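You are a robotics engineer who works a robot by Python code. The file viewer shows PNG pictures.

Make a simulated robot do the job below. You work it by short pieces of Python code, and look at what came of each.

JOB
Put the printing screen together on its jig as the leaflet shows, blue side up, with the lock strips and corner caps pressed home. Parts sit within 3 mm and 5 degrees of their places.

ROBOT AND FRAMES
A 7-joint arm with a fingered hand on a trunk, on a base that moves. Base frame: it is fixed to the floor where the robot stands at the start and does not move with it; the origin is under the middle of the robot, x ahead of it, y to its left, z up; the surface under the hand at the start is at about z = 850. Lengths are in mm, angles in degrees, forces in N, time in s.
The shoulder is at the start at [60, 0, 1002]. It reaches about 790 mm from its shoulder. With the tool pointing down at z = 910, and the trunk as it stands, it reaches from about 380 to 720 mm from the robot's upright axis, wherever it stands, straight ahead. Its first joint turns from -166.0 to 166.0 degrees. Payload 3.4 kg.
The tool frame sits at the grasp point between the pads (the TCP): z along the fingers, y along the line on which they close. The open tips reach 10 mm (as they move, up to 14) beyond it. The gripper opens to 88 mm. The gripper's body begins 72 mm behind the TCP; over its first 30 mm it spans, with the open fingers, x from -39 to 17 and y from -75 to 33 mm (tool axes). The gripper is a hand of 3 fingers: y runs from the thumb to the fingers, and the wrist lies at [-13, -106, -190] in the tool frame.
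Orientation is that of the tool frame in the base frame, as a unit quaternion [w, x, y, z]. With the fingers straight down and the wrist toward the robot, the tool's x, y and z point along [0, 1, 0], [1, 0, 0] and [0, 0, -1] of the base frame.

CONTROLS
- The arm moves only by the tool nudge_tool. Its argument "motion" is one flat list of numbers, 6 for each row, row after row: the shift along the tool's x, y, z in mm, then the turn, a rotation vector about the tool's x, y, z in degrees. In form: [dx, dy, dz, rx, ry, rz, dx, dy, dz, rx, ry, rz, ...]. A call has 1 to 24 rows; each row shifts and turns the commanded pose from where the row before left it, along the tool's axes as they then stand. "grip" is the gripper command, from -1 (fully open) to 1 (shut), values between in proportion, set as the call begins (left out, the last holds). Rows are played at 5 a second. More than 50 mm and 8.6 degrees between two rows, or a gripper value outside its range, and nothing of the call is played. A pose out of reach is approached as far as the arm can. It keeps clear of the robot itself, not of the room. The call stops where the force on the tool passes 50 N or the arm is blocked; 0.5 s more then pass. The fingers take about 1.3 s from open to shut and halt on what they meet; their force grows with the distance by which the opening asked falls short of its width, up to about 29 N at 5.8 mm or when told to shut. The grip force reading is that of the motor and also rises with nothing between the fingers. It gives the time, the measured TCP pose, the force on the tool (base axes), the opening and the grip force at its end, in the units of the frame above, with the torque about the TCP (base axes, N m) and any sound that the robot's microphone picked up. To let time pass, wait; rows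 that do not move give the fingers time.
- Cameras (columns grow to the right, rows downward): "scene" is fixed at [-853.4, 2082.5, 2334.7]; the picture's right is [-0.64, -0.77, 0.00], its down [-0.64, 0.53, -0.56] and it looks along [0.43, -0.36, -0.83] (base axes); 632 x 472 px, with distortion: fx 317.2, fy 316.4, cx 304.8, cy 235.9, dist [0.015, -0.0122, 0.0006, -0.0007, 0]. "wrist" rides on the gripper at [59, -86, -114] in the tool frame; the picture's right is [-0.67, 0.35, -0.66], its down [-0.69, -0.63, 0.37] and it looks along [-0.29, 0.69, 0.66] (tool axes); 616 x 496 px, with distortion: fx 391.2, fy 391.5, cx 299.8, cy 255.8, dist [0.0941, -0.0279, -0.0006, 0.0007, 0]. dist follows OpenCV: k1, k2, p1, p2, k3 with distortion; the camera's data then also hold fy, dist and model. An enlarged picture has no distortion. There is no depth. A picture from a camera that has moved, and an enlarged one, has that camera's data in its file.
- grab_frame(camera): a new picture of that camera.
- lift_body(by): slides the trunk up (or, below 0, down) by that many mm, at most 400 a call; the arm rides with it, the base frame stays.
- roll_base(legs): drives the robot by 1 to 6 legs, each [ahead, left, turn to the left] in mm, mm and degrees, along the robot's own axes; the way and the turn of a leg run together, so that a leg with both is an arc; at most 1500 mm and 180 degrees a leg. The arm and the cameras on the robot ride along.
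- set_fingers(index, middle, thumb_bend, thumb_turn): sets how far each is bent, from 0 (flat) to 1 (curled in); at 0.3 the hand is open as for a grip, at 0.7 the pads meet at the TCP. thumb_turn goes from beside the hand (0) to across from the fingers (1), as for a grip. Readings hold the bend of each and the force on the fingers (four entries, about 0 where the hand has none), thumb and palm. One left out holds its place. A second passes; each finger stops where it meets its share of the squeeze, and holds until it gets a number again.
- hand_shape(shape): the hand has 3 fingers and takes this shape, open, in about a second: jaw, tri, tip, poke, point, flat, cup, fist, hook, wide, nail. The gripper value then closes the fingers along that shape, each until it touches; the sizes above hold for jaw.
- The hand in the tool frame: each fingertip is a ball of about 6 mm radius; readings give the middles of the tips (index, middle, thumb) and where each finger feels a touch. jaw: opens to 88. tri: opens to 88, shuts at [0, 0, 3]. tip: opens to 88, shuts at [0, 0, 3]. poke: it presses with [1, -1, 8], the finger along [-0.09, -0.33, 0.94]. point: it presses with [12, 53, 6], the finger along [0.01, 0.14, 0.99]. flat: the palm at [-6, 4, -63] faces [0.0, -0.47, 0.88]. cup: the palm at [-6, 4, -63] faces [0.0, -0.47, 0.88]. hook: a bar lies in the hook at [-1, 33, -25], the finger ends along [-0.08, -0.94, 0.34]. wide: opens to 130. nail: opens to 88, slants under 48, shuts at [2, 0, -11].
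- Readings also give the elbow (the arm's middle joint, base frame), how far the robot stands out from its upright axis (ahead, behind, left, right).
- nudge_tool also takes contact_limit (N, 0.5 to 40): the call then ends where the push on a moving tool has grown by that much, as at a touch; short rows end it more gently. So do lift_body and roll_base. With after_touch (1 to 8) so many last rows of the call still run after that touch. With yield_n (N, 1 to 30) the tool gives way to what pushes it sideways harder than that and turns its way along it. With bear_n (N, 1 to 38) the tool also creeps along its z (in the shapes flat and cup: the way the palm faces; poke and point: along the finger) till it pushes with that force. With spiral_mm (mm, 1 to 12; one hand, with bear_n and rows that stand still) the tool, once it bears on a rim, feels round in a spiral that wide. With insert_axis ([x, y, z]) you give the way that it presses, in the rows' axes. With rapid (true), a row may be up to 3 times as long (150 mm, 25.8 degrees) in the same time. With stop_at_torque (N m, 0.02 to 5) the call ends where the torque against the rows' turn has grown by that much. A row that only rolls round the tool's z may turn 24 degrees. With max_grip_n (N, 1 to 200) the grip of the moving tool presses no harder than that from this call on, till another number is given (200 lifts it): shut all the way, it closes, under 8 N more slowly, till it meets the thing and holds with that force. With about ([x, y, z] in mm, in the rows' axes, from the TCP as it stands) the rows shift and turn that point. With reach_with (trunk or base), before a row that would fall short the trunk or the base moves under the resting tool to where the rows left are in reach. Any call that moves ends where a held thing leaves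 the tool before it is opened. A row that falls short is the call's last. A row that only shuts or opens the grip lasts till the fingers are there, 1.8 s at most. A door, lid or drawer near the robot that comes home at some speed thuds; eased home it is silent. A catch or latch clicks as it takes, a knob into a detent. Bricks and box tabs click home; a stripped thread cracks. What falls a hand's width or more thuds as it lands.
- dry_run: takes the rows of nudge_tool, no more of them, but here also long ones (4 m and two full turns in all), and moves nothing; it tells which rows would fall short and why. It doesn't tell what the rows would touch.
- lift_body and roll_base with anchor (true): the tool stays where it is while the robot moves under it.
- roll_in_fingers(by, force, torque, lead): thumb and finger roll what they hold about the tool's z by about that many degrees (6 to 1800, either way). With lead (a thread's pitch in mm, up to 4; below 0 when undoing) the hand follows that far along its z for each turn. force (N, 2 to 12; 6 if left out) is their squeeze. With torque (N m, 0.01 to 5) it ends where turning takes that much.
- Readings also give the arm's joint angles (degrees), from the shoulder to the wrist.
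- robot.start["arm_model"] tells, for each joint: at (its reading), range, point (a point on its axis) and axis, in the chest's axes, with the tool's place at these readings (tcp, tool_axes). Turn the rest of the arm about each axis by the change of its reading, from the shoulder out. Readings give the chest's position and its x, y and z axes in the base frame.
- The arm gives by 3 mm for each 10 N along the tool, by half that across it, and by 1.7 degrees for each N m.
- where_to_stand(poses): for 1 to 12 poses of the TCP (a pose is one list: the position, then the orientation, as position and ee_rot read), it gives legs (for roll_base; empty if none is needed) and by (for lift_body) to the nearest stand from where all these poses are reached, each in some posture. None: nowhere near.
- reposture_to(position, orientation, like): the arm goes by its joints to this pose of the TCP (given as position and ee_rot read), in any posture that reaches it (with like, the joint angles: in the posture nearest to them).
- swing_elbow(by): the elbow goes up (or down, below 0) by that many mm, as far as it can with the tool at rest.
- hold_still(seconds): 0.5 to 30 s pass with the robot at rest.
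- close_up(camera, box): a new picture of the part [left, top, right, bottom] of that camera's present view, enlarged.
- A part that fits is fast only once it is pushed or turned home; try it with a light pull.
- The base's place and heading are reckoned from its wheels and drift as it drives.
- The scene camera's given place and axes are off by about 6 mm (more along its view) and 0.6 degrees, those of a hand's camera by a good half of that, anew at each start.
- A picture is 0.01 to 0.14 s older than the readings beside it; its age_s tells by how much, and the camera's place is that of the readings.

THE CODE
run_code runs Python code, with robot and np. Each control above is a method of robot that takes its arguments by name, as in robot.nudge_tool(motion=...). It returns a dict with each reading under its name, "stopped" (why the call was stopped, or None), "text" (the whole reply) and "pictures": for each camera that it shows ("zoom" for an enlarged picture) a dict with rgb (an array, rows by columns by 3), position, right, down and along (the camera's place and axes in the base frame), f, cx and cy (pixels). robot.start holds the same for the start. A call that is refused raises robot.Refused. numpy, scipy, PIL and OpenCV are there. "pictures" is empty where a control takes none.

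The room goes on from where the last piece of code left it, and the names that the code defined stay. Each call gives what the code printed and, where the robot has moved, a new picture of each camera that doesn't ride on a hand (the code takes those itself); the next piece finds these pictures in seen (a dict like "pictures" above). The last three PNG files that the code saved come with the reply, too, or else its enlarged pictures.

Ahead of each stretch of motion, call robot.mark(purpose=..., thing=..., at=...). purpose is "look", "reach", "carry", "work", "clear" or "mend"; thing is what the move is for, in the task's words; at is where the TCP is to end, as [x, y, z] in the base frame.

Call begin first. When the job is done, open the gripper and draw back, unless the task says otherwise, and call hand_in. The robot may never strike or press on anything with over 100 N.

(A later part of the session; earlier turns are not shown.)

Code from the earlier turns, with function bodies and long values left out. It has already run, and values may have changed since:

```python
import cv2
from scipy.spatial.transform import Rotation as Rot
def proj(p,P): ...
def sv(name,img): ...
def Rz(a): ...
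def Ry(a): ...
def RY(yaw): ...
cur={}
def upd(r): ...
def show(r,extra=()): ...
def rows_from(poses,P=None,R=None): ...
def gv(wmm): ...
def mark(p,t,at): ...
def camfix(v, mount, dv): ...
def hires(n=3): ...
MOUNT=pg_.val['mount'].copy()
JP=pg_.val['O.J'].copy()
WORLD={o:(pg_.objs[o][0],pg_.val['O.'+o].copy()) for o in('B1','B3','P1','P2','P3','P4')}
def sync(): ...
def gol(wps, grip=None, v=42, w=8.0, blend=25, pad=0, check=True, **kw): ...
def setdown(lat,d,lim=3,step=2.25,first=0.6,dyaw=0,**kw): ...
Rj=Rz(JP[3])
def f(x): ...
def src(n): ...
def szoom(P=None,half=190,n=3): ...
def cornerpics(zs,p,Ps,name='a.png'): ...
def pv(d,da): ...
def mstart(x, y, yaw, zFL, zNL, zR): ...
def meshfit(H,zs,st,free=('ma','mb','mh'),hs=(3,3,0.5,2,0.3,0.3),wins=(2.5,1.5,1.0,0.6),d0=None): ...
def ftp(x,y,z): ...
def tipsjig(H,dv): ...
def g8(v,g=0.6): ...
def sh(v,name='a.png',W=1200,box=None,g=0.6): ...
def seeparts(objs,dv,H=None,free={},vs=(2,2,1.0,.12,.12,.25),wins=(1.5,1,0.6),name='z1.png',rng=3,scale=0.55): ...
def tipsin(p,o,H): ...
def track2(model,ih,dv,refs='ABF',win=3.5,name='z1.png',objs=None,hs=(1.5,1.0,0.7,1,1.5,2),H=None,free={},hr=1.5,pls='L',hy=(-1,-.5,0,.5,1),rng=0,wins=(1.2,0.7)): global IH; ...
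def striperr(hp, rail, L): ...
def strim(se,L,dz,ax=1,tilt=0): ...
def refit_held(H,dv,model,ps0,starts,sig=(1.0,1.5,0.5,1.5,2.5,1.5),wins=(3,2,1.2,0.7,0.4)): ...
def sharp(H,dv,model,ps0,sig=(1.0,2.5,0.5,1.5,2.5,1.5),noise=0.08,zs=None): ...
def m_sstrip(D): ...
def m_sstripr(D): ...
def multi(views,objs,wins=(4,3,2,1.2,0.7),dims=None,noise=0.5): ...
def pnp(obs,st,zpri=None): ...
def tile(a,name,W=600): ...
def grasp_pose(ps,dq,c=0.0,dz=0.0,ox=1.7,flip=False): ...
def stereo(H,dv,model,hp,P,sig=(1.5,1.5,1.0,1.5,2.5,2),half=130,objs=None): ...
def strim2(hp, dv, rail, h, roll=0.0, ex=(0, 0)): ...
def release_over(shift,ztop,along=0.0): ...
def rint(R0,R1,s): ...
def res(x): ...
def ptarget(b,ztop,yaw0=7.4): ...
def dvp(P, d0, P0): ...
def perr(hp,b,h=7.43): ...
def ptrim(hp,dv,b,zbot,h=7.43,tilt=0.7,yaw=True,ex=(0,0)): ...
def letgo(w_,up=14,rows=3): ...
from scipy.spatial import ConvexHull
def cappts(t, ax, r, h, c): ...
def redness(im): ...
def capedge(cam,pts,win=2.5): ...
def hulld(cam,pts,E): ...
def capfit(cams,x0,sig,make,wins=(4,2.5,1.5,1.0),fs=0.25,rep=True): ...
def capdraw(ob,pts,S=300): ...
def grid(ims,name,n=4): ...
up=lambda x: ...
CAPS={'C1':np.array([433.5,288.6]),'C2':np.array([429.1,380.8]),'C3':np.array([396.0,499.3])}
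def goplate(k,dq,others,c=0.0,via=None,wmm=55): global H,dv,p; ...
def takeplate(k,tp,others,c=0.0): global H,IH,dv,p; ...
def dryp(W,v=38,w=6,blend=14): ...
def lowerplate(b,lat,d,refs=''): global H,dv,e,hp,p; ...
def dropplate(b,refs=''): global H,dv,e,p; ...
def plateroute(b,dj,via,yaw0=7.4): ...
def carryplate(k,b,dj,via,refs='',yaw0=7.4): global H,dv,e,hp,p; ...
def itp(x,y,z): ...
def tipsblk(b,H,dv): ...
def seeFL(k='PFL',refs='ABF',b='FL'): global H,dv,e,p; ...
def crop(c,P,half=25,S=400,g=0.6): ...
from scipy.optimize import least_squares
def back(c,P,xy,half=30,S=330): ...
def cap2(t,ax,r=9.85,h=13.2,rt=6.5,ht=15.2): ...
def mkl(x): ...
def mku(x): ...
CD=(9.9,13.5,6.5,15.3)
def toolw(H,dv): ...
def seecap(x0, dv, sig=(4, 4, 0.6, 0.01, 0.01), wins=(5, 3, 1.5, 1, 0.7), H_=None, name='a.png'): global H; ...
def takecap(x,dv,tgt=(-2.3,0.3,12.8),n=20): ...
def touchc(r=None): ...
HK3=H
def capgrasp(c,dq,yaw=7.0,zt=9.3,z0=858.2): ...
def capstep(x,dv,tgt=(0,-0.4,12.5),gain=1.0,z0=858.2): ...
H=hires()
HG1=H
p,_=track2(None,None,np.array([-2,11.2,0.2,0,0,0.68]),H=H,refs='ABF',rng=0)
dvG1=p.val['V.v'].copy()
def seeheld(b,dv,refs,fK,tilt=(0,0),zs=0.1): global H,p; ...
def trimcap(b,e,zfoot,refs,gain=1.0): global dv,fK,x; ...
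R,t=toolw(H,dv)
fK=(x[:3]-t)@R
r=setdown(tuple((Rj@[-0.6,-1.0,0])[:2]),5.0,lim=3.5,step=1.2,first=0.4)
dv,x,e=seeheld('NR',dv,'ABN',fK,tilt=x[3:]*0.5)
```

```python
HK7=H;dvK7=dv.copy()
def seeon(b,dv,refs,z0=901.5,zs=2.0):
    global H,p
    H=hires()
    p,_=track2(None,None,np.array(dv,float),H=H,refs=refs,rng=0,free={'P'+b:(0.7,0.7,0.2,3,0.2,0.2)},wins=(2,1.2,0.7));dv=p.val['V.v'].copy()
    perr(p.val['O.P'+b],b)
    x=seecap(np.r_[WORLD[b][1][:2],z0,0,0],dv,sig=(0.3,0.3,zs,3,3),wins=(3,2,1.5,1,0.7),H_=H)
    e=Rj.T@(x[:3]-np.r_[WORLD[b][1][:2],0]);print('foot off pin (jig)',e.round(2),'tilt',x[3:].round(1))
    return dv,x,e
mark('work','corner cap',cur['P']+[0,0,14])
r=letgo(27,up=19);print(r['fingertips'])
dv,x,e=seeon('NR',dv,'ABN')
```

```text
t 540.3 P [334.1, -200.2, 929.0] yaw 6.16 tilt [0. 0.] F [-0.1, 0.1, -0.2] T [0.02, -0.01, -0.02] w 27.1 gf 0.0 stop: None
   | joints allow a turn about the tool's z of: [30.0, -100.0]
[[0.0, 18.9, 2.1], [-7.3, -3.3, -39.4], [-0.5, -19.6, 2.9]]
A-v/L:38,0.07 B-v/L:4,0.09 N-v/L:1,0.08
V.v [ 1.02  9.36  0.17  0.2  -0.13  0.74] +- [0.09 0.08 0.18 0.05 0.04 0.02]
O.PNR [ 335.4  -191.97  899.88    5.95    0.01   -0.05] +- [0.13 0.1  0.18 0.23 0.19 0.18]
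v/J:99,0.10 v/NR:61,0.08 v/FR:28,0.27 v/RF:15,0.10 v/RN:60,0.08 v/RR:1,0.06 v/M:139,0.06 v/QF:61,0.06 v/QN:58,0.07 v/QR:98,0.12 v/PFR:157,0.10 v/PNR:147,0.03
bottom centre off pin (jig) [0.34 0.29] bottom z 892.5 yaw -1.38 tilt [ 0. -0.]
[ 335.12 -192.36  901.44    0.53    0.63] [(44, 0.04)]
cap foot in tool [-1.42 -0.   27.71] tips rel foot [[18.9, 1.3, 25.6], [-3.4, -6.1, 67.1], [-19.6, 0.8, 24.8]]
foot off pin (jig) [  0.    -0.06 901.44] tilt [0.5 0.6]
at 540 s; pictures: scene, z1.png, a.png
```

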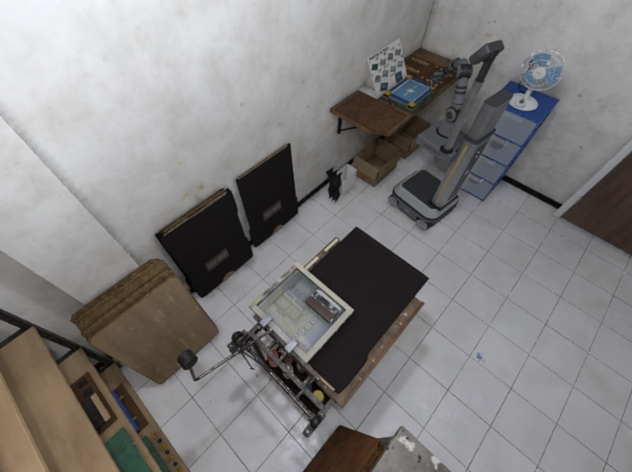

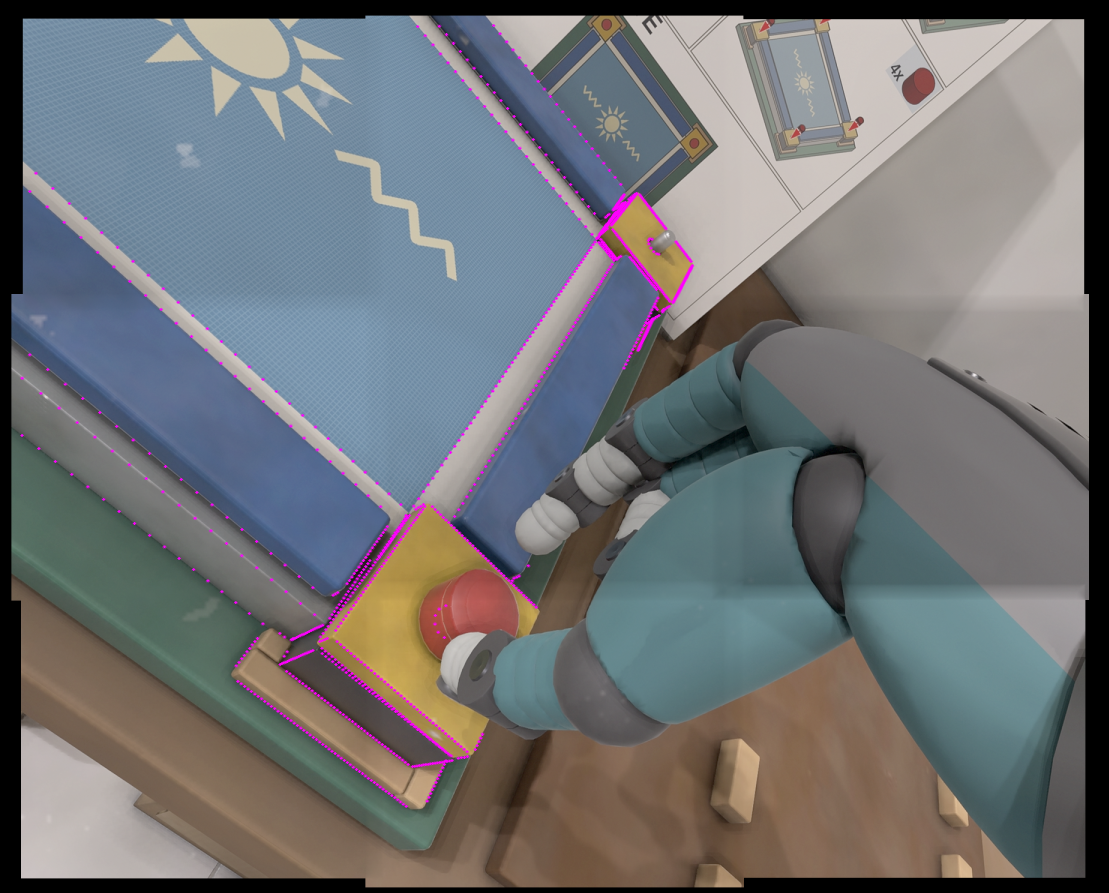

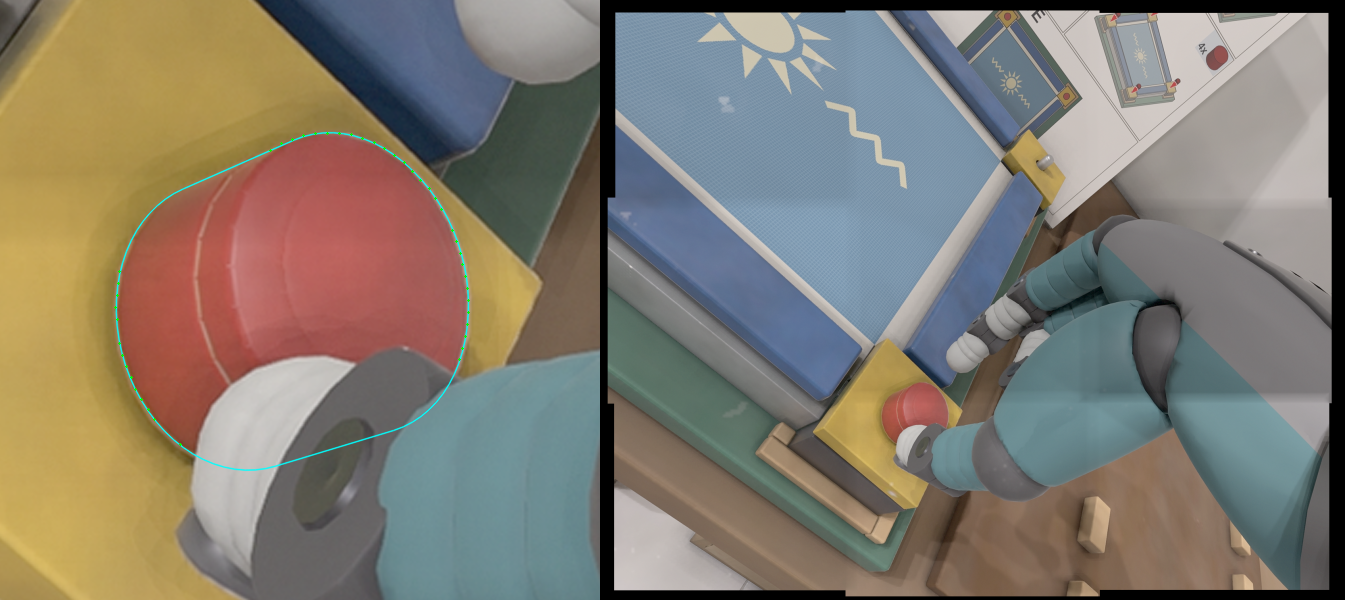

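```python
def presscap(x,dv,n=20,rows=7):
    R,t=toolw(H,dv);f=(x[:3]-t)@R
    m=[float(f[0]),float(f[1]+1.2),0,0,0,0]
    r=upd(robot.nudge_tool(motion=m+[0.0]*6*1,grip=1.0,max_grip_n=10));show(r,('fingertips',))
    r=upd(robot.nudge_tool(motion=[0.0]*6*rows,bear_n=n));show(r,('fingertips','finger forces'));return r
r=presscap(x,dv)
dv,x,e=seeon('NR',dv,'ABN',z0=900.3)
```

```text
t 541.3 P [336.4, -203.1, 930.0] yaw 6.16 tilt [ 0.09 -0.08] F [-1.4, 0.5, -0.2] T [-0.01, -0.01, -0.01] w 4.4 gf 0.0 stop: None
   | fingertips: [[1.6, 7.8, 3.9], [-7.3, -3.3, -39.4], [0.3, -10.3, 3.2]]
   | joints allow a turn about the tool's z of: [30.0, -100.0]
t 542.8 P [334.2, -203.3, 926.0] yaw 6.08 tilt [-0.16 -0.01] F [-2.8, 0.6, 19.9] T [0.0, 0.18, -0.05] w 0.1 gf 10.2 stop: None
   | mean force: [-2.79, 0.38, 15.18]
   | finger forces: [0.0, 0.1, 0.0, 0.0, 26.0, 0.0]
   | fingertips: [[2.8, 1.5, 3.2], [-6.8, -3.5, -48.6], [-0.1, -5.1, 1.8]]
   | touch: [-, -, [0.2, -6.0, 7.0]]
   | joints allow a turn about the tool's z of: [30.0, -100.0]
   | heard: snap
A-v/L:36,0.08 B-v/L:4,0.12
V.v [ 1.1  10.24 -0.26  0.19 -0.11  0.78] +- [0.09 0.08 0.18 0.05 0.03 0.02]
O.PNR [ 335.42 -191.99  899.87    5.93    0.02   -0.04] +- [0.13 0.1  0.18 0.23 0.19 0.19]
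v/J:100,0.11 v/NR:61,0.09 v/FR:28,0.28 v/RF:15,0.20 v/RN:58,0.08 v/M:138,0.06 v/QF:59,0.05 v/QN:57,0.07 v/QR:99,0.12 v/PFR:155,0.11 v/PNR:145,0.02
bottom centre off pin (jig) [0.35 0.28] bottom z 892.4 yaw -1.39 tilt [ 0. -0.]
[ 335.1  -192.33  900.42    0.21   -0.19] [(23, 0.01)]
cap foot in tool [ 0.76 -0.45 25.38] tips rel foot [[1.9, 2.0, 22.2], [-3.2, -7.6, 74.0], [-4.7, -0.9, 23.6]]
foot off pin (jig) [ -0.01  -0.03 900.42] tilt [ 0.2 -0.2]
at 543 s; pictures: scene, z1.png, a.png
```

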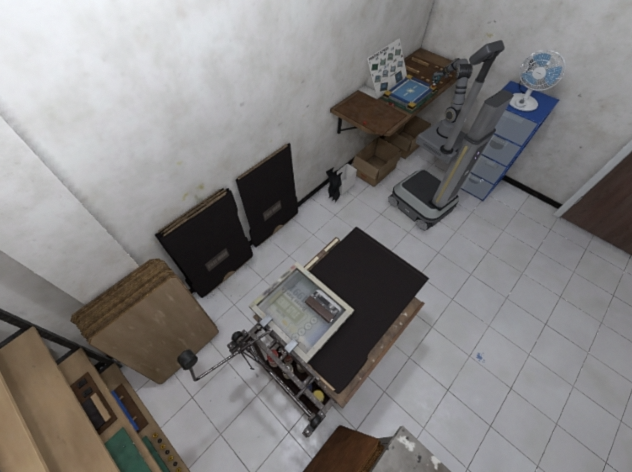

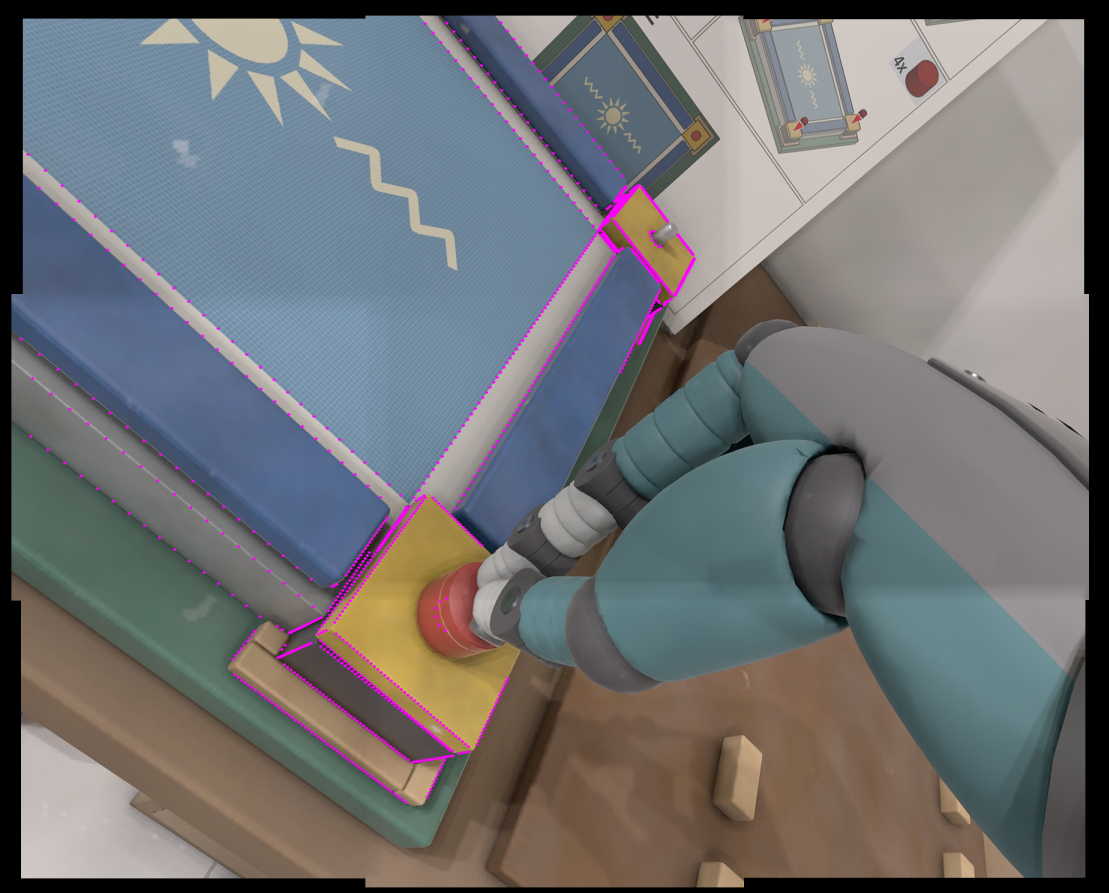

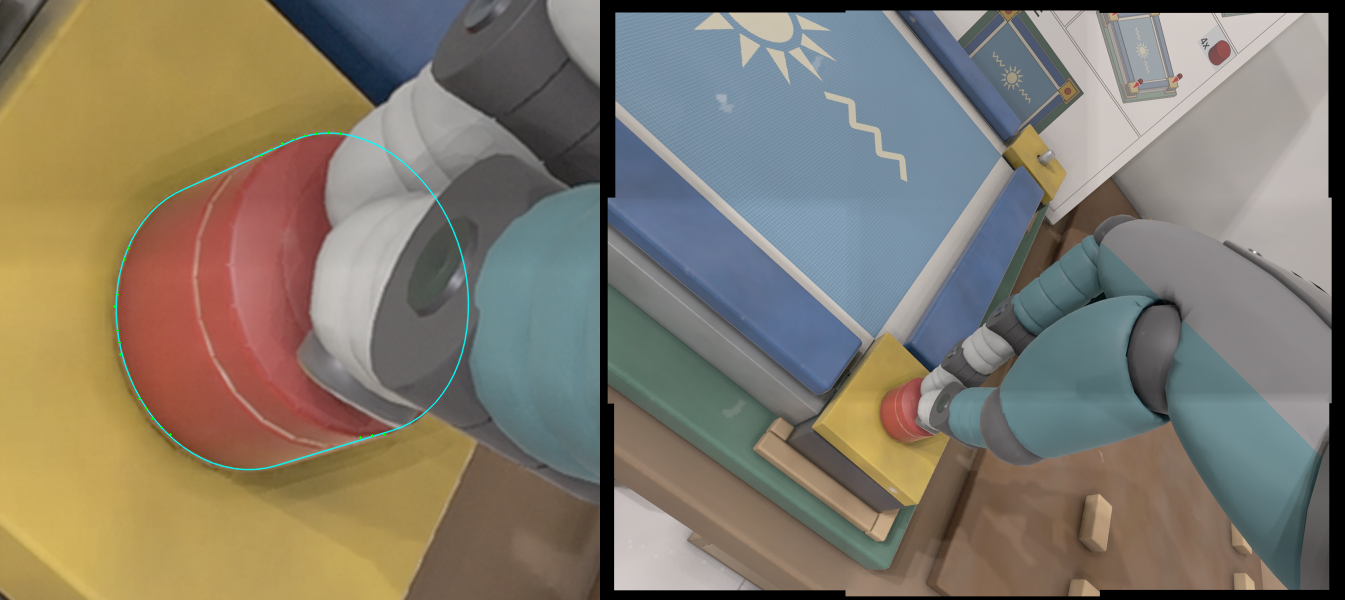

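```python
HK8=H;dvK8=dv.copy()
cG=camfix(HG1,MOUNT,dvG1);cK3=camfix(HK3,MOUNT,np.array([-4.2,12.0,0.3,0,0,0.74]))
P0=(425,183,858)
bk=lambda xy:back(cG,P0,xy,45,900)
def ray(c,uv):
    d=c['along']+c['right']*(uv[0]-c['cx'])/c['f']+c['down']*(uv[1]-c['cy'])/c['f'];return d/np.linalg.norm(d)
def atz(c,uv,z):
    d=ray(c,uv);return c['position']+d*(z-c['position'][2])/d[2]
print('A face',atz(cG,bk((634,411)),865.3),'B face',atz(cG,bk((444,540)),864))
# hand-picked rim points of the open faces and silhouettes
rimA=[(620,324),(680,350),(712,400),(718,450),(680,495),(640,499),(590,476),(555,425),(548,375),(575,336)]
rimB=[(480,457),(525,470),(543,505),(530,560),(480,605),(420,627),(375,620),(346,575),(365,520),(420,473)]
silA=[(492,435),(505,395),(530,372),(600,545),(650,525)]
silB=[(400,655),(440,695),(480,702),(540,680),(599,595),(585,550),(565,520)]
def axis(az,el):return np.array([np.cos(np.radians(el))*np.cos(np.radians(az)),np.cos(np.radians(el))*np.sin(np.radians(az)),np.sin(np.radians(el))])
def circ(t,n,r):
    u=np.cross(n,[1,0.1,0]);u/=np.linalg.norm(u);v=np.cross(n,u);a=np.linspace(0,2*np.pi,90,endpoint=False);return t+r*(np.outer(np.cos(a),u)+np.outer(np.sin(a),v))
def fitman(c,rim,sil,t0,n0,zmin=850):
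    rim=np.array([bk(q) for q in rim]);sil=np.array([bk(q) for q in sil]);d=(t0-c['position'])@c['along']/c['f']
    def f(x):
        n=np.r_[x[3:5],1.0];n/=np.linalg.norm(n);P=cap2(x[:3],-n,*CD)
        return np.r_[hulld(c,circ(x[:3],n,9.75),rim)*d/0.15,hulld(c,P,sil)*d/0.15,(P[:,2].min()-zmin)/1.5]
    s=least_squares(f,np.r_[t0,n0]);x=s.x;n=np.r_[x[3:5],1.0];n/=np.linalg.norm(n);P=cap2(x[:3],-n,*CD)
    print('face',x[:3].round(1),'hole dir',n.round(2),'tilt from up %.1f az %.1f'%(np.degrees(np.arccos(n[2])),np.degrees(np.arctan2(n[1],n[0]))),'centre',(x[:3]-n*7).round(1),'zmin',P[:,2].min().round(1),'res',np.abs(s.fun).mean().round(2))
    print('   jig frame centre',(Rj.T@(x[:3]-n*7-JP[:3])).round(1),'min y',((P-JP[:3])@Rj)[:,1].min().round(1))
    return x[:3],n
tA,nA=fitman(cG,rimA,silA,atz(cG,bk((634,411)),865.3),(0,0))
tB,nB=fitman(cG,rimB,silB,atz(cG,bk((444,540)),864),(0,0.8))
for xy in [(0,625),(340,300),(680,0)]:print('tray top edge',atz(cG,bk(xy),858.2).round(1),(Rj.T@(atz(cG,bk(xy),858.2)-JP[:3])).round(1))
for xy in [(385,895),(520,700),(700,485),(895,250)]:print('jig top edge',(Rj.T@(atz(cG,bk(xy),868)-JP[:3])).round(1))
im=crop(cG,P0,45,900);uv0=proj(cG,np.array([P0],float))[0];k=900/(2*45/(np.dot(np.array(P0)-cG['position'],cG['along'])/cG['f']))
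for t_,n_ in ((tA,nA),(tB,nB)):
    for P in (cap2(t_,-n_,*CD),circ(t_,n_,9.75),circ(t_,n_,3.9)):
        uv=(proj(cG,P)-uv0)*k+450;cv2.polylines(im,[(uv[ConvexHull(uv).vertices]*16).astype(np.int32)],True,(0,255,255),1,cv2.LINE_AA,4)
sv('a.png',im)
```

```text
A face [439.88 174.44 865.3 ] B face [413.63 176.6  864.  ]
face [439.1 174.3 866.5] hole dir [-0.02  0.01  1.  ] tilt from up 1.2 az 155.9 centre [439.2 174.2 859.5] zmin 851.1 res 0.72
   jig frame centre [ 40.3 200.2  -8.5] min y 190.3
face [412.5 176.6 865.9] hole dir [-0.33  0.72  0.61] tilt from up 52.6 az 114.9 centre [414.8 171.5 861.7] zmin 850.2 res 0.5
   jig frame centre [ 15.8 200.7  -6.4] min y 189.6
tray top edge [380.  194.5 858.2] [-15.8 228.   -9.8]
tray top edge [427.  201.  858.2] [ 31.7 228.3  -9.8]
tray top edge [491.4 207.8 858.2] [ 96.4 226.8  -9.8]
jig top edge [-17.5 190.2  -0. ]
jig top edge [  5.2 191.5  -0. ]
jig top edge [ 37.7 190.7  -0. ]
jig top edge [ 82.4 189.8  -0. ]
at 543 s; pictures: a.png
```

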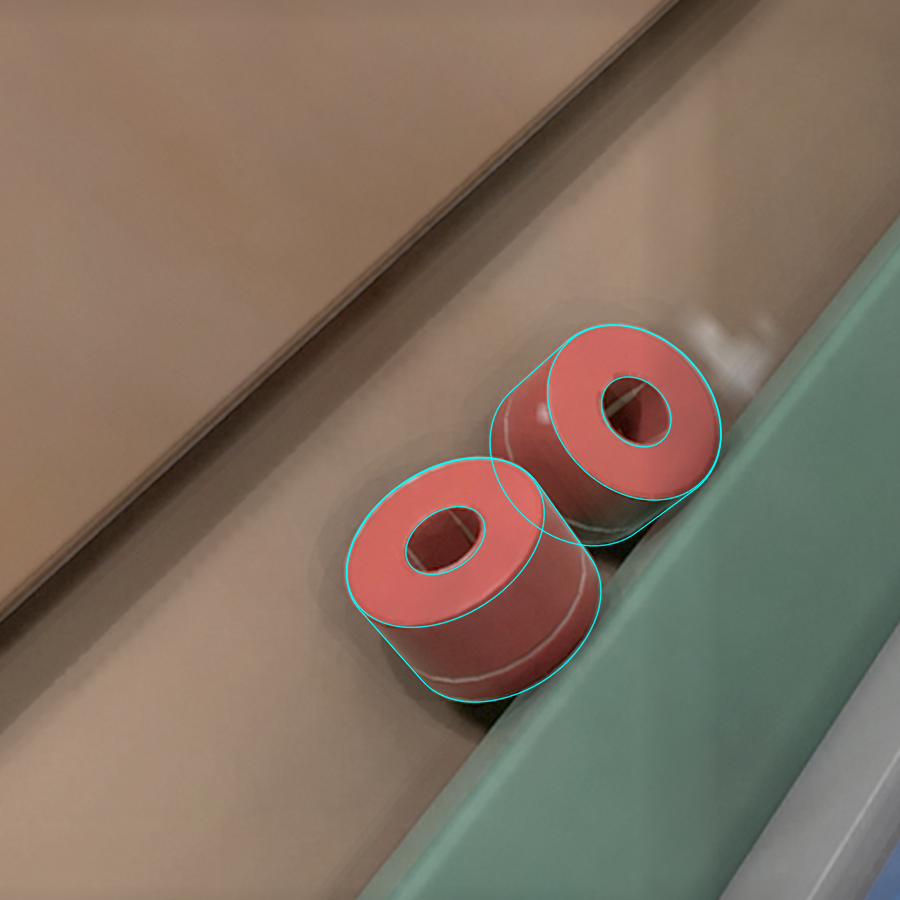

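```python
dq=np.array([-6.0,10.4,-0.2,0,0,0.72])
Pq,Rq=capgrasp(CAPS['C3'],dq);print(Pq)
Pc,Rc=sync();print(Pc,cur['P'])
mark('clear','corner cap',cur['P']+[0,0,12])
P0_=cur['P'].copy()
W=[(P0_+[0,0,6],Rc),(P0_+[3,10,16],Rc),(np.array([365,-60,945.]),Rq),(np.array([390,150,942.]),Rq),(np.array([400,400,915.]),Rq),(Pq+[0,-6,26],Rq),(Pq+[0,0,12],Rq),(Pq+[0,0,4],Rq)]
print(dryp(W,v=42))
mark('reach','corner cap',Pq)
r=upd(robot.nudge_tool(motion=rows_from([(P0_+[0,0,3],Rc),(P0_+[1,3,12],Rc)],Pc,Rc)));show(r)
r=gol(W[2:],v=42,w=5,blend=10,grip=gv(35),max_grip_n=8);print(r['fingertips'])
x=seecap(np.r_[CAPS['C3'],858.2,0,0],dq,sig=(4,4,1.2,.01,.01))
```

```text
[402.35 491.1  870.7 ]
[ 335.54 -203.05  918.13] [ 334.2 -203.3  926. ]
('every row is in reach', 19)
t 543.9 P [335.1, -200.9, 936.8] yaw 6.32 tilt [-0.01  0.16] F [0.1, 0.0, -0.3] T [0.03, 0.02, 0.0] w 0.1 gf 9.9 stop: None
   | joints allow a turn about the tool's z of: [30.0, -90.0]
t 548.3 P [403.8, 493.6, 873.7] yaw 6.32 tilt [-0.17  0.15] F [-0.4, -0.6, 0.6] T [-0.01, 0.01, 0.02] w 35.2 gf 0.2 stop: None
   | joints allow a turn about the tool's z of: [20.0, -90.0]
   aim [402.35 491.1  874.7 ] rows 19 joints [-47.3, 49.2, 14.1, 57.7, -46.3, 55.0, 67.5]
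[[0.4, 22.8, 3.2], [-6.5, -3.2, -39.8], [-0.1, -23.9, 1.8]]
[397.83 501.49 858.31   0.    -0.  ] [(72, 0.04)]
cap foot in tool [-2.23 -0.06 15.36] tips rel foot [[22.9, 2.7, 12.1], [-3.0, -4.1, 55.2], [-23.8, 2.2, 13.6]]
at 548 s; pictures: scene, a.png
```

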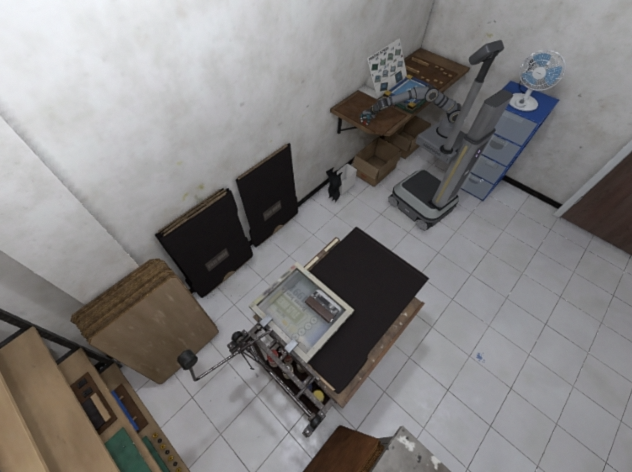

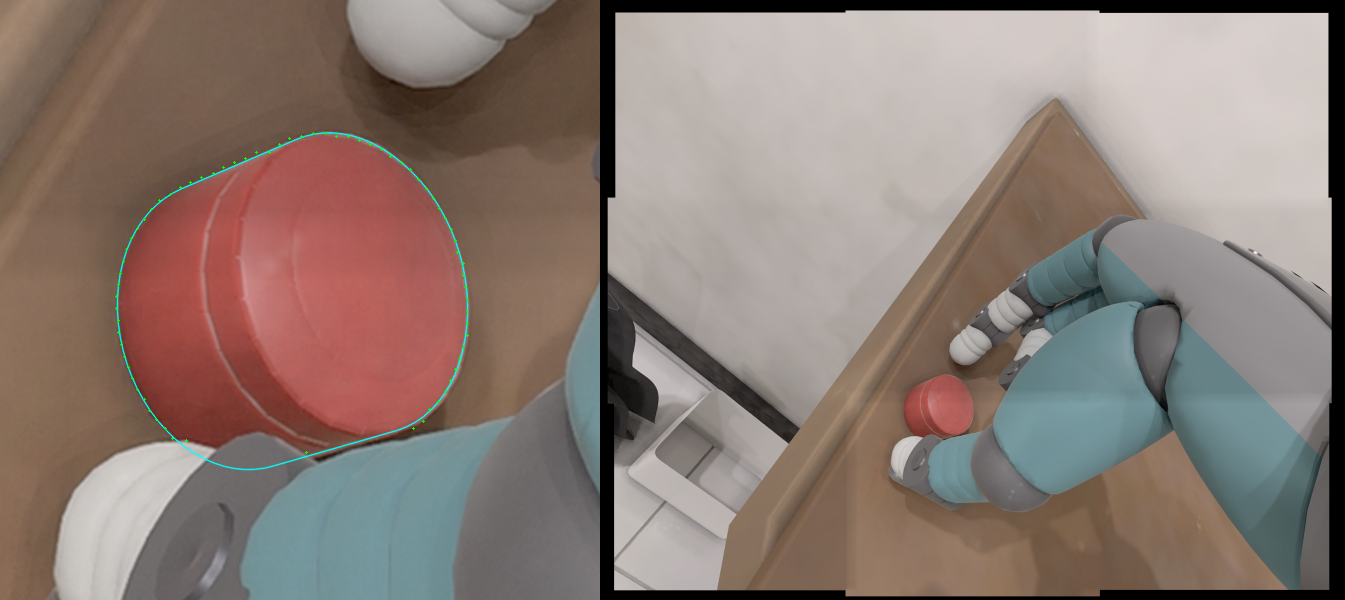

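```python
x=capstep(x,dq,tgt=(0.1,-0.5,12.7))
```

```text
t 549.6 P [402.7, 490.3, 872.5] yaw 6.32 tilt [-0.17  0.15] F [0.8, 0.4, -0.4] T [0.01, -0.02, -0.01] w 35.2 gf 0.1 stop: None
   | joints allow a turn about the tool's z of: [20.0, -90.0]
[396.25 501.32 858.7    0.    -0.  ] [(83, 0.04)]
cap foot in tool [ 1.07 -0.33 13.48] tips rel foot [[23.1, -0.7, 10.2], [-2.8, -7.5, 53.3], [-23.5, -1.2, 11.7]]
at 550 s; pictures: scene, a.png
```

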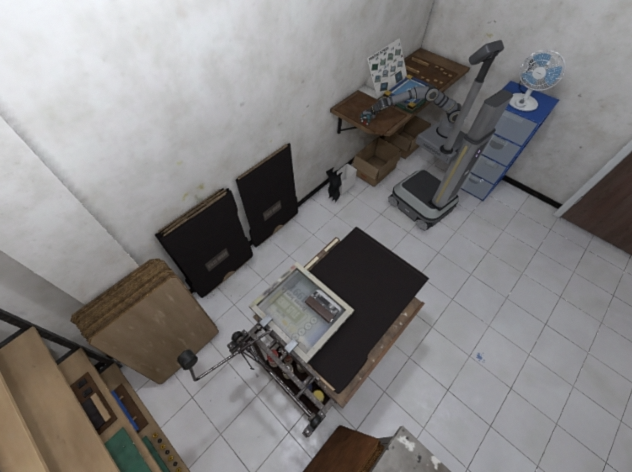

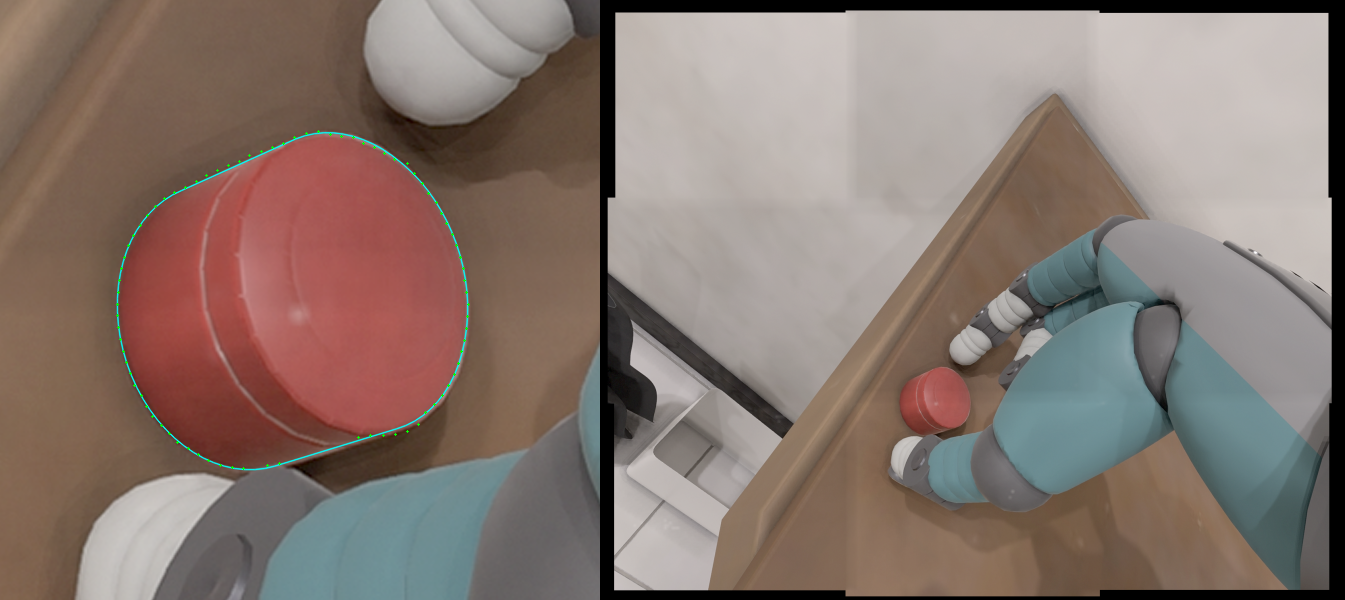

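```python
x=capstep(x,dq,tgt=(0.4,-0.4,12.3))
```

```text
t 550.1 P [402.2, 489.5, 870.7] yaw 6.32 tilt [-0.17  0.15] F [-2.0, -0.2, 0.4] T [-0.02, -0.02, -0.04] w 35.2 gf 0.1 stop: None
   | joints allow a turn about the tool's z of: [20.0, -90.0]
[396.14 500.22 858.25   0.    -0.  ] [(85, 0.04)]
cap foot in tool [ 0.34 -0.21 12.18] tips rel foot [[23.0, 0.1, 8.9], [-2.9, -6.8, 52.0], [-23.7, -0.4, 10.4]]
at 550 s; pictures: scene, a.png
```

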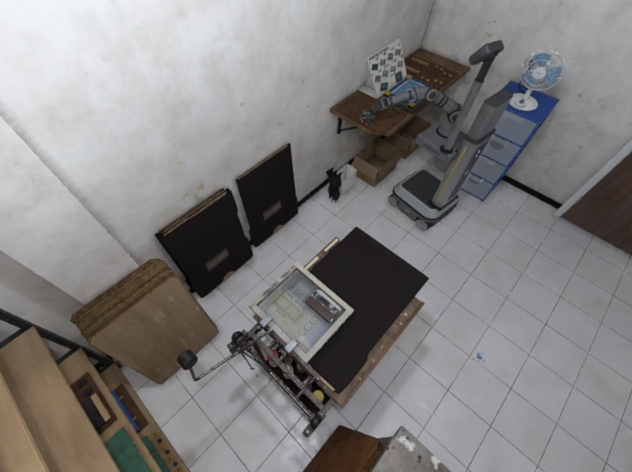

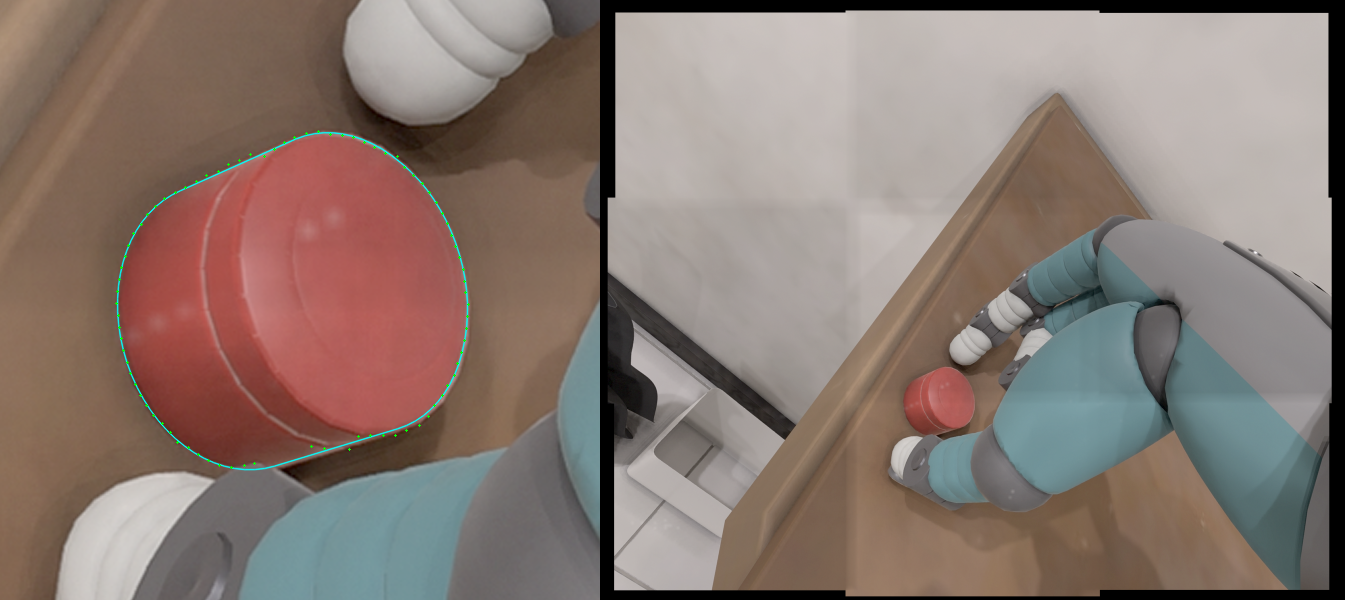

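```python
def inpinch(H,dv,f0,ax0,sig=(1.0,0.35,2.0),ts=4,wins=(2,1.5,1,0.7),name='a.png'):
    # foot f0 and axis ax0 (foot toward dome) in the tool frame
    c=camfix(H,MOUNT,np.array(dv,float));R,t=toolw(H,dv);ax0=np.array(ax0,float)/np.linalg.norm(ax0)
    u=np.cross([0,1,0],ax0);u/=np.linalg.norm(u);v=np.cross(ax0,u)
    axf=lambda x:Rot.from_rotvec(x[3]*v+x[4]*u,degrees=True).apply(ax0)
    # x[:3]: the point on the axis 7.5 mm above the foot
    mk=lambda x:cap2(t+R@(x[:3]-7.5*axf(x)),R@axf(x),*CD)
    x,ob=capfit([c],np.r_[np.array(f0)+7.5*ax0,0,0],tuple(sig)+((ts,ts) if np.isscalar(ts) else tuple(ts)),mk,wins=wins)
    a=capdraw(ob,mk(x),600)[0];b=cv2.resize(g8(H),(int(600*H['rgb'].shape[1]/H['rgb'].shape[0]),600),interpolation=cv2.INTER_AREA)
    sv(name,np.hstack([a,b]));ax=axf(x);f=x[:3]-7.5*ax
    print('mid in tool',x[:3].round(2),'foot',f.round(2),'axis',ax.round(3),'world axis',(R@ax).round(3));return f,ax
r=upd(robot.nudge_tool(motion=[0.0]*6,grip=1.0,max_grip_n=6));show(r,('finger forces','fingertips'))
H=hires();HK9=H
fK,aK=inpinch(H,dq,(0.3,-0.3,10.5),(0,0,-1))
```

```text
t 551.9 P [402.2, 489.5, 870.6] yaw 6.32 tilt [-0.17  0.15] F [-0.5, 0.6, 0.3] T [0.01, 0.02, 0.02] w 16.2 gf 6.2 stop: None
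   | mean force: [-0.31, 0.23, -0.1]
   | finger forces: [5.0, 0.1, 0.2, 0.0, 5.0, 0.0]
   | fingertips: [[-0.3, 12.0, 3.1], [-7.0, -2.3, -44.4], [-1.2, -14.9, 1.8]]
   | touch: [[0.0, 8.9, 2.4], -, [0.7, -10.6, 1.2]]
   | joints allow a turn about the tool's z of: [20.0, -90.0]
[ 0.37 -0.26  3.39  0.42  0.7 ] [(57, 0.09)]
mid in tool [ 0.37 -0.26  3.39] foot [ 0.43 -0.17 10.89] axis [-0.01 -0.01 -1.  ] world axis [-0.01 -0.01  1.  ]
at 552 s; pictures: scene, a.png
```

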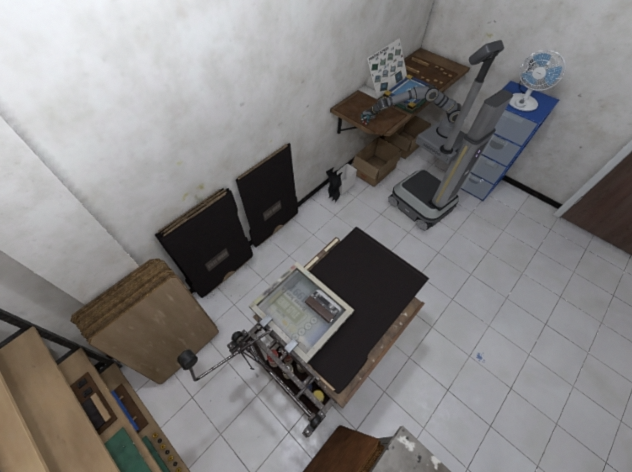

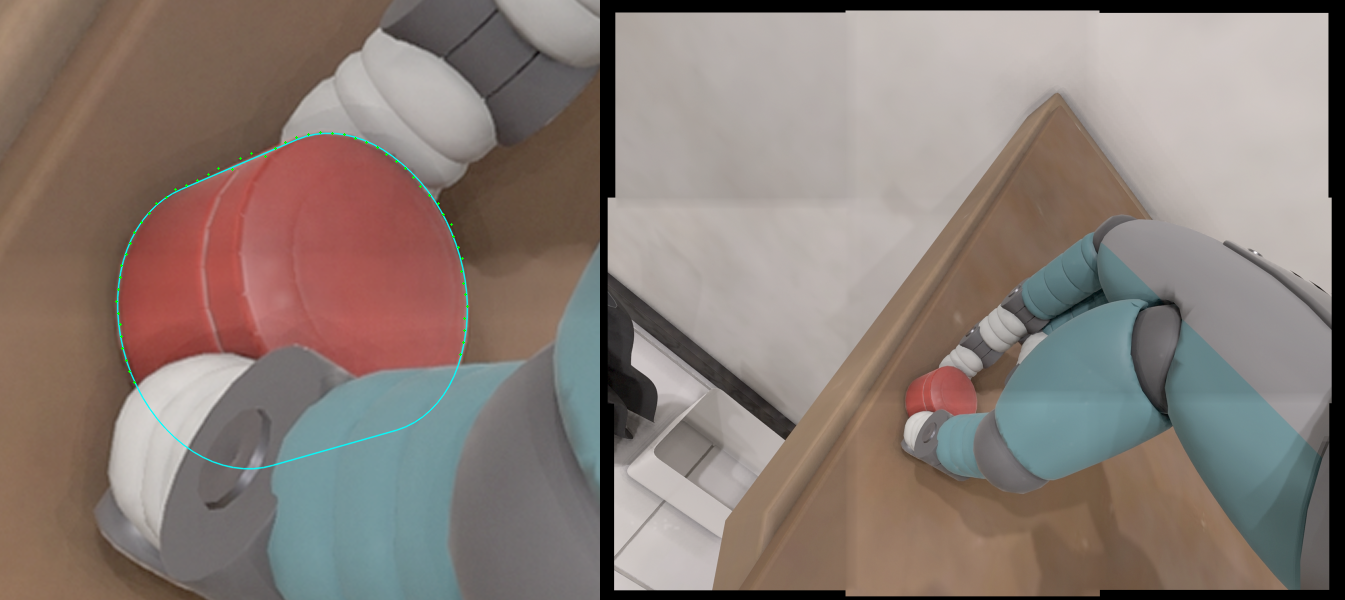

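```python
def hoverpose(b,dj,f,Rk,zf=914.5):
    return np.r_[WORLD[b][1][:2],zf]-Rz(dj[5])@Rk@f-dj[:3]
def seeheld(b,dv,refs,f,ax,sig=(1.0,0.35,2.0),rng=0):
    global H,p
    H=hires()
    p,_=track2(None,None,np.array(dv,float),H=H,refs=refs,rng=rng);dv=p.val['V.v'].copy()
    f2,a2=inpinch(H,dv,f,ax,sig);R,t=toolw(H,dv)
    e=Rj.T@(t+R@f2-np.r_[WORLD[b][1][:2],0]);print('foot off pin (jig)',e.round(2))
    return dv,f2,a2,e
fK=np.array([0.5,-0.4,10.6])
df=np.array([0.8,12.7,0,0,0,0.55]);Rk=RY(6.5)
Pn=hoverpose('FR',df,fK,Rk);print(Pn)
Pc,Rc=sync()
W=[(Pc+[0,0,12],Rc),(Pc+[0,-25,40],Rc),(np.array([398,300,930.]),Rk),(np.array([400,100,940.]),Rk),(np.array([480,-80,940.]),Rk),(Pn+[-10,13,11],Rk),(Pn,Rk)]
print(dryp(W,v=40))
mark('carry','corner cap',Pn)
r=gol(W,v=40,w=5,blend=12);print(r['fingertips'],r['finger forces'])
dv,f2,a2,e=seeheld('FR',df,'ABF',fK,aK)
```

```text
[ 552.81 -177.45  925.1 ]
('every row is in reach', 20)
t 556.5 P [552.4, -180.0, 926.7] yaw 6.32 tilt [-0.01  0.16] F [-0.2, 0.5, -0.1] T [-0.02, 0.01, 0.0] w 16.6 gf 6.2 stop: None
   | touch: [[0.4, 9.0, 2.1], -, [0.7, -10.5, 1.8]]
   | joints allow a turn about the tool's z of: [80.0, -10.0]
   aim [ 552.81 -177.45  925.1 ] rows 20 joints [22.5, 48.4, -9.1, 48.6, 33.0, 55.5, -46.9]
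[[-0.3, 12.0, 3.1], [-6.6, -1.1, -48.8], [0.9, -14.9, 1.4]] [4.8, 0.0, 0.0, 0.0, 4.7, 0.0]
A-v/L:41,0.03 B-v/L:4,0.06
V.v [ 1.42 13.02 -0.66 -0.03 -0.03  0.63] +- [0.1  0.08 0.19 0.09 0.1  0.06]
v/J:8,0.03 v/FR:31,0.17 v/RF:18,0.08 v/RR:3,0.05 v/M:50,0.08 v/QF:56,0.20 v/QR:37,0.09 v/PFR:145,0.08
[ 0.65 -0.36  2.43  2.   -5.38] [(44, 0.03)]
mid in tool [ 0.65 -0.36  2.43] foot [ 0.96 -0.97  9.9 ] axis [-0.04  0.08 -1.  ] world axis [ 0.09 -0.03  1.  ]
foot off pin (jig) [ -0.76  -1.55 916.14]
at 557 s; pictures: scene, z1.png, a.png
```

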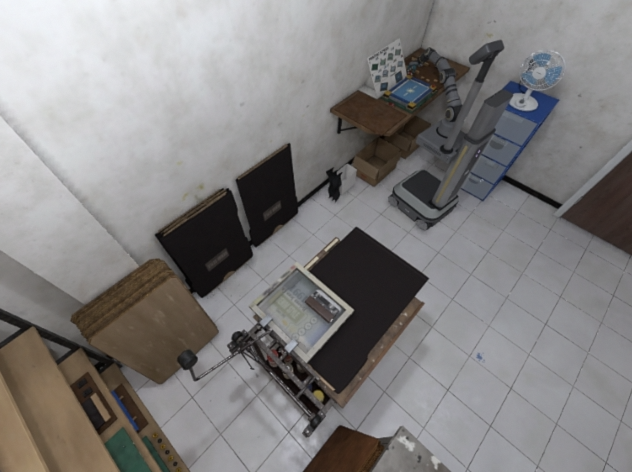

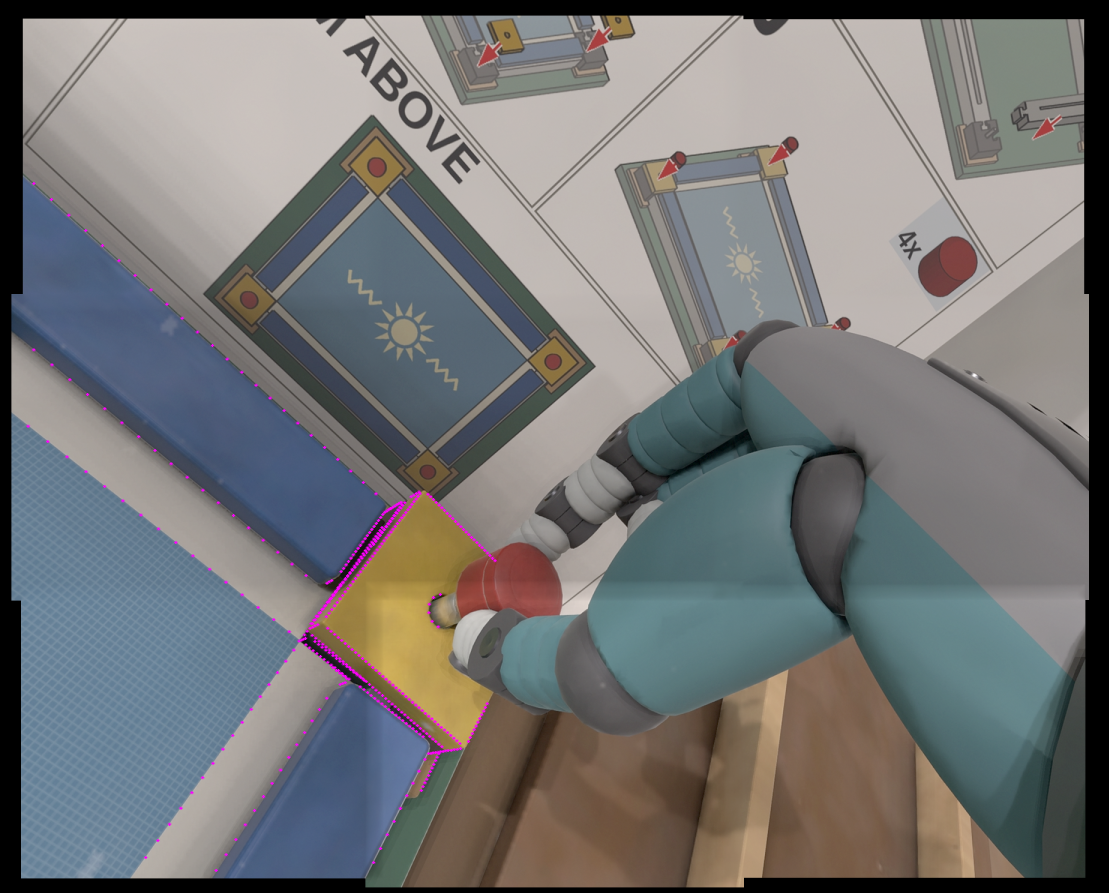

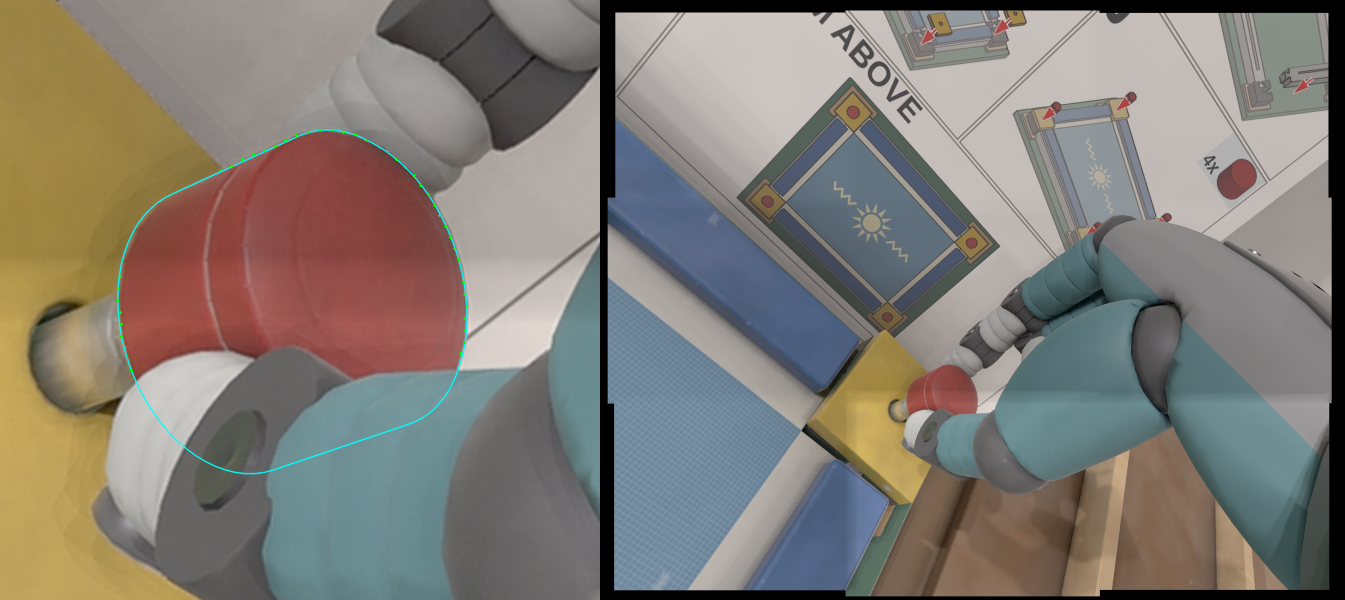

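```python
def trimcap(b,e,zfoot,refs,gain=1.0,**kw):
    global dv,f2,a2
    d=Rj@np.array([-e[0]*gain,-e[1]*gain,zfoot-e[2]]);v=cur['R'].T@d
    r=upd(robot.nudge_tool(motion=[float(q) for q in v]+[0,0,0]));show(r)
    dv,f2,a2,e=seeheld(b,dv,refs,fK,aK,**kw);return e
e=trimcap('FR',np.array([-0.5,-1.5,916.0]),912.0,'ABF')
```

```text
t 557.3 P [552.5, -178.4, 922.7] yaw 6.32 tilt [-0.01  0.16] F [0.2, -0.7, 0.3] T [-0.01, -0.02, 0.01] w 16.6 gf 6.0 stop: None
   | touch: [[0.1, 9.3, 1.8], -, [0.6, -10.1, 0.3]]
   | joints allow a turn about the tool's z of: [80.0, -10.0]
A-v/L:40,0.02 B-v/L:4,0.07
V.v [ 1.41 12.8  -0.34  0.01 -0.04  0.57] +- [0.11 0.08 0.19 0.09 0.1  0.06]
v/J:8,0.12 v/FR:28,0.17 v/RF:18,0.08 v/RR:4,0.15 v/M:51,0.09 v/QF:57,0.19 v/QR:36,0.12 v/PFR:141,0.08
[ 0.62 -0.36  2.41  1.76 -5.63] [(41, 0.05)]
mid in tool [ 0.62 -0.36  2.41] foot [ 0.91 -1.01  9.88] axis [-0.04  0.09 -1.  ] world axis [ 0.09 -0.03  0.99]
foot off pin (jig) [ -0.51  -0.28 912.68]
at 557 s; pictures: scene, z1.png, a.png
```

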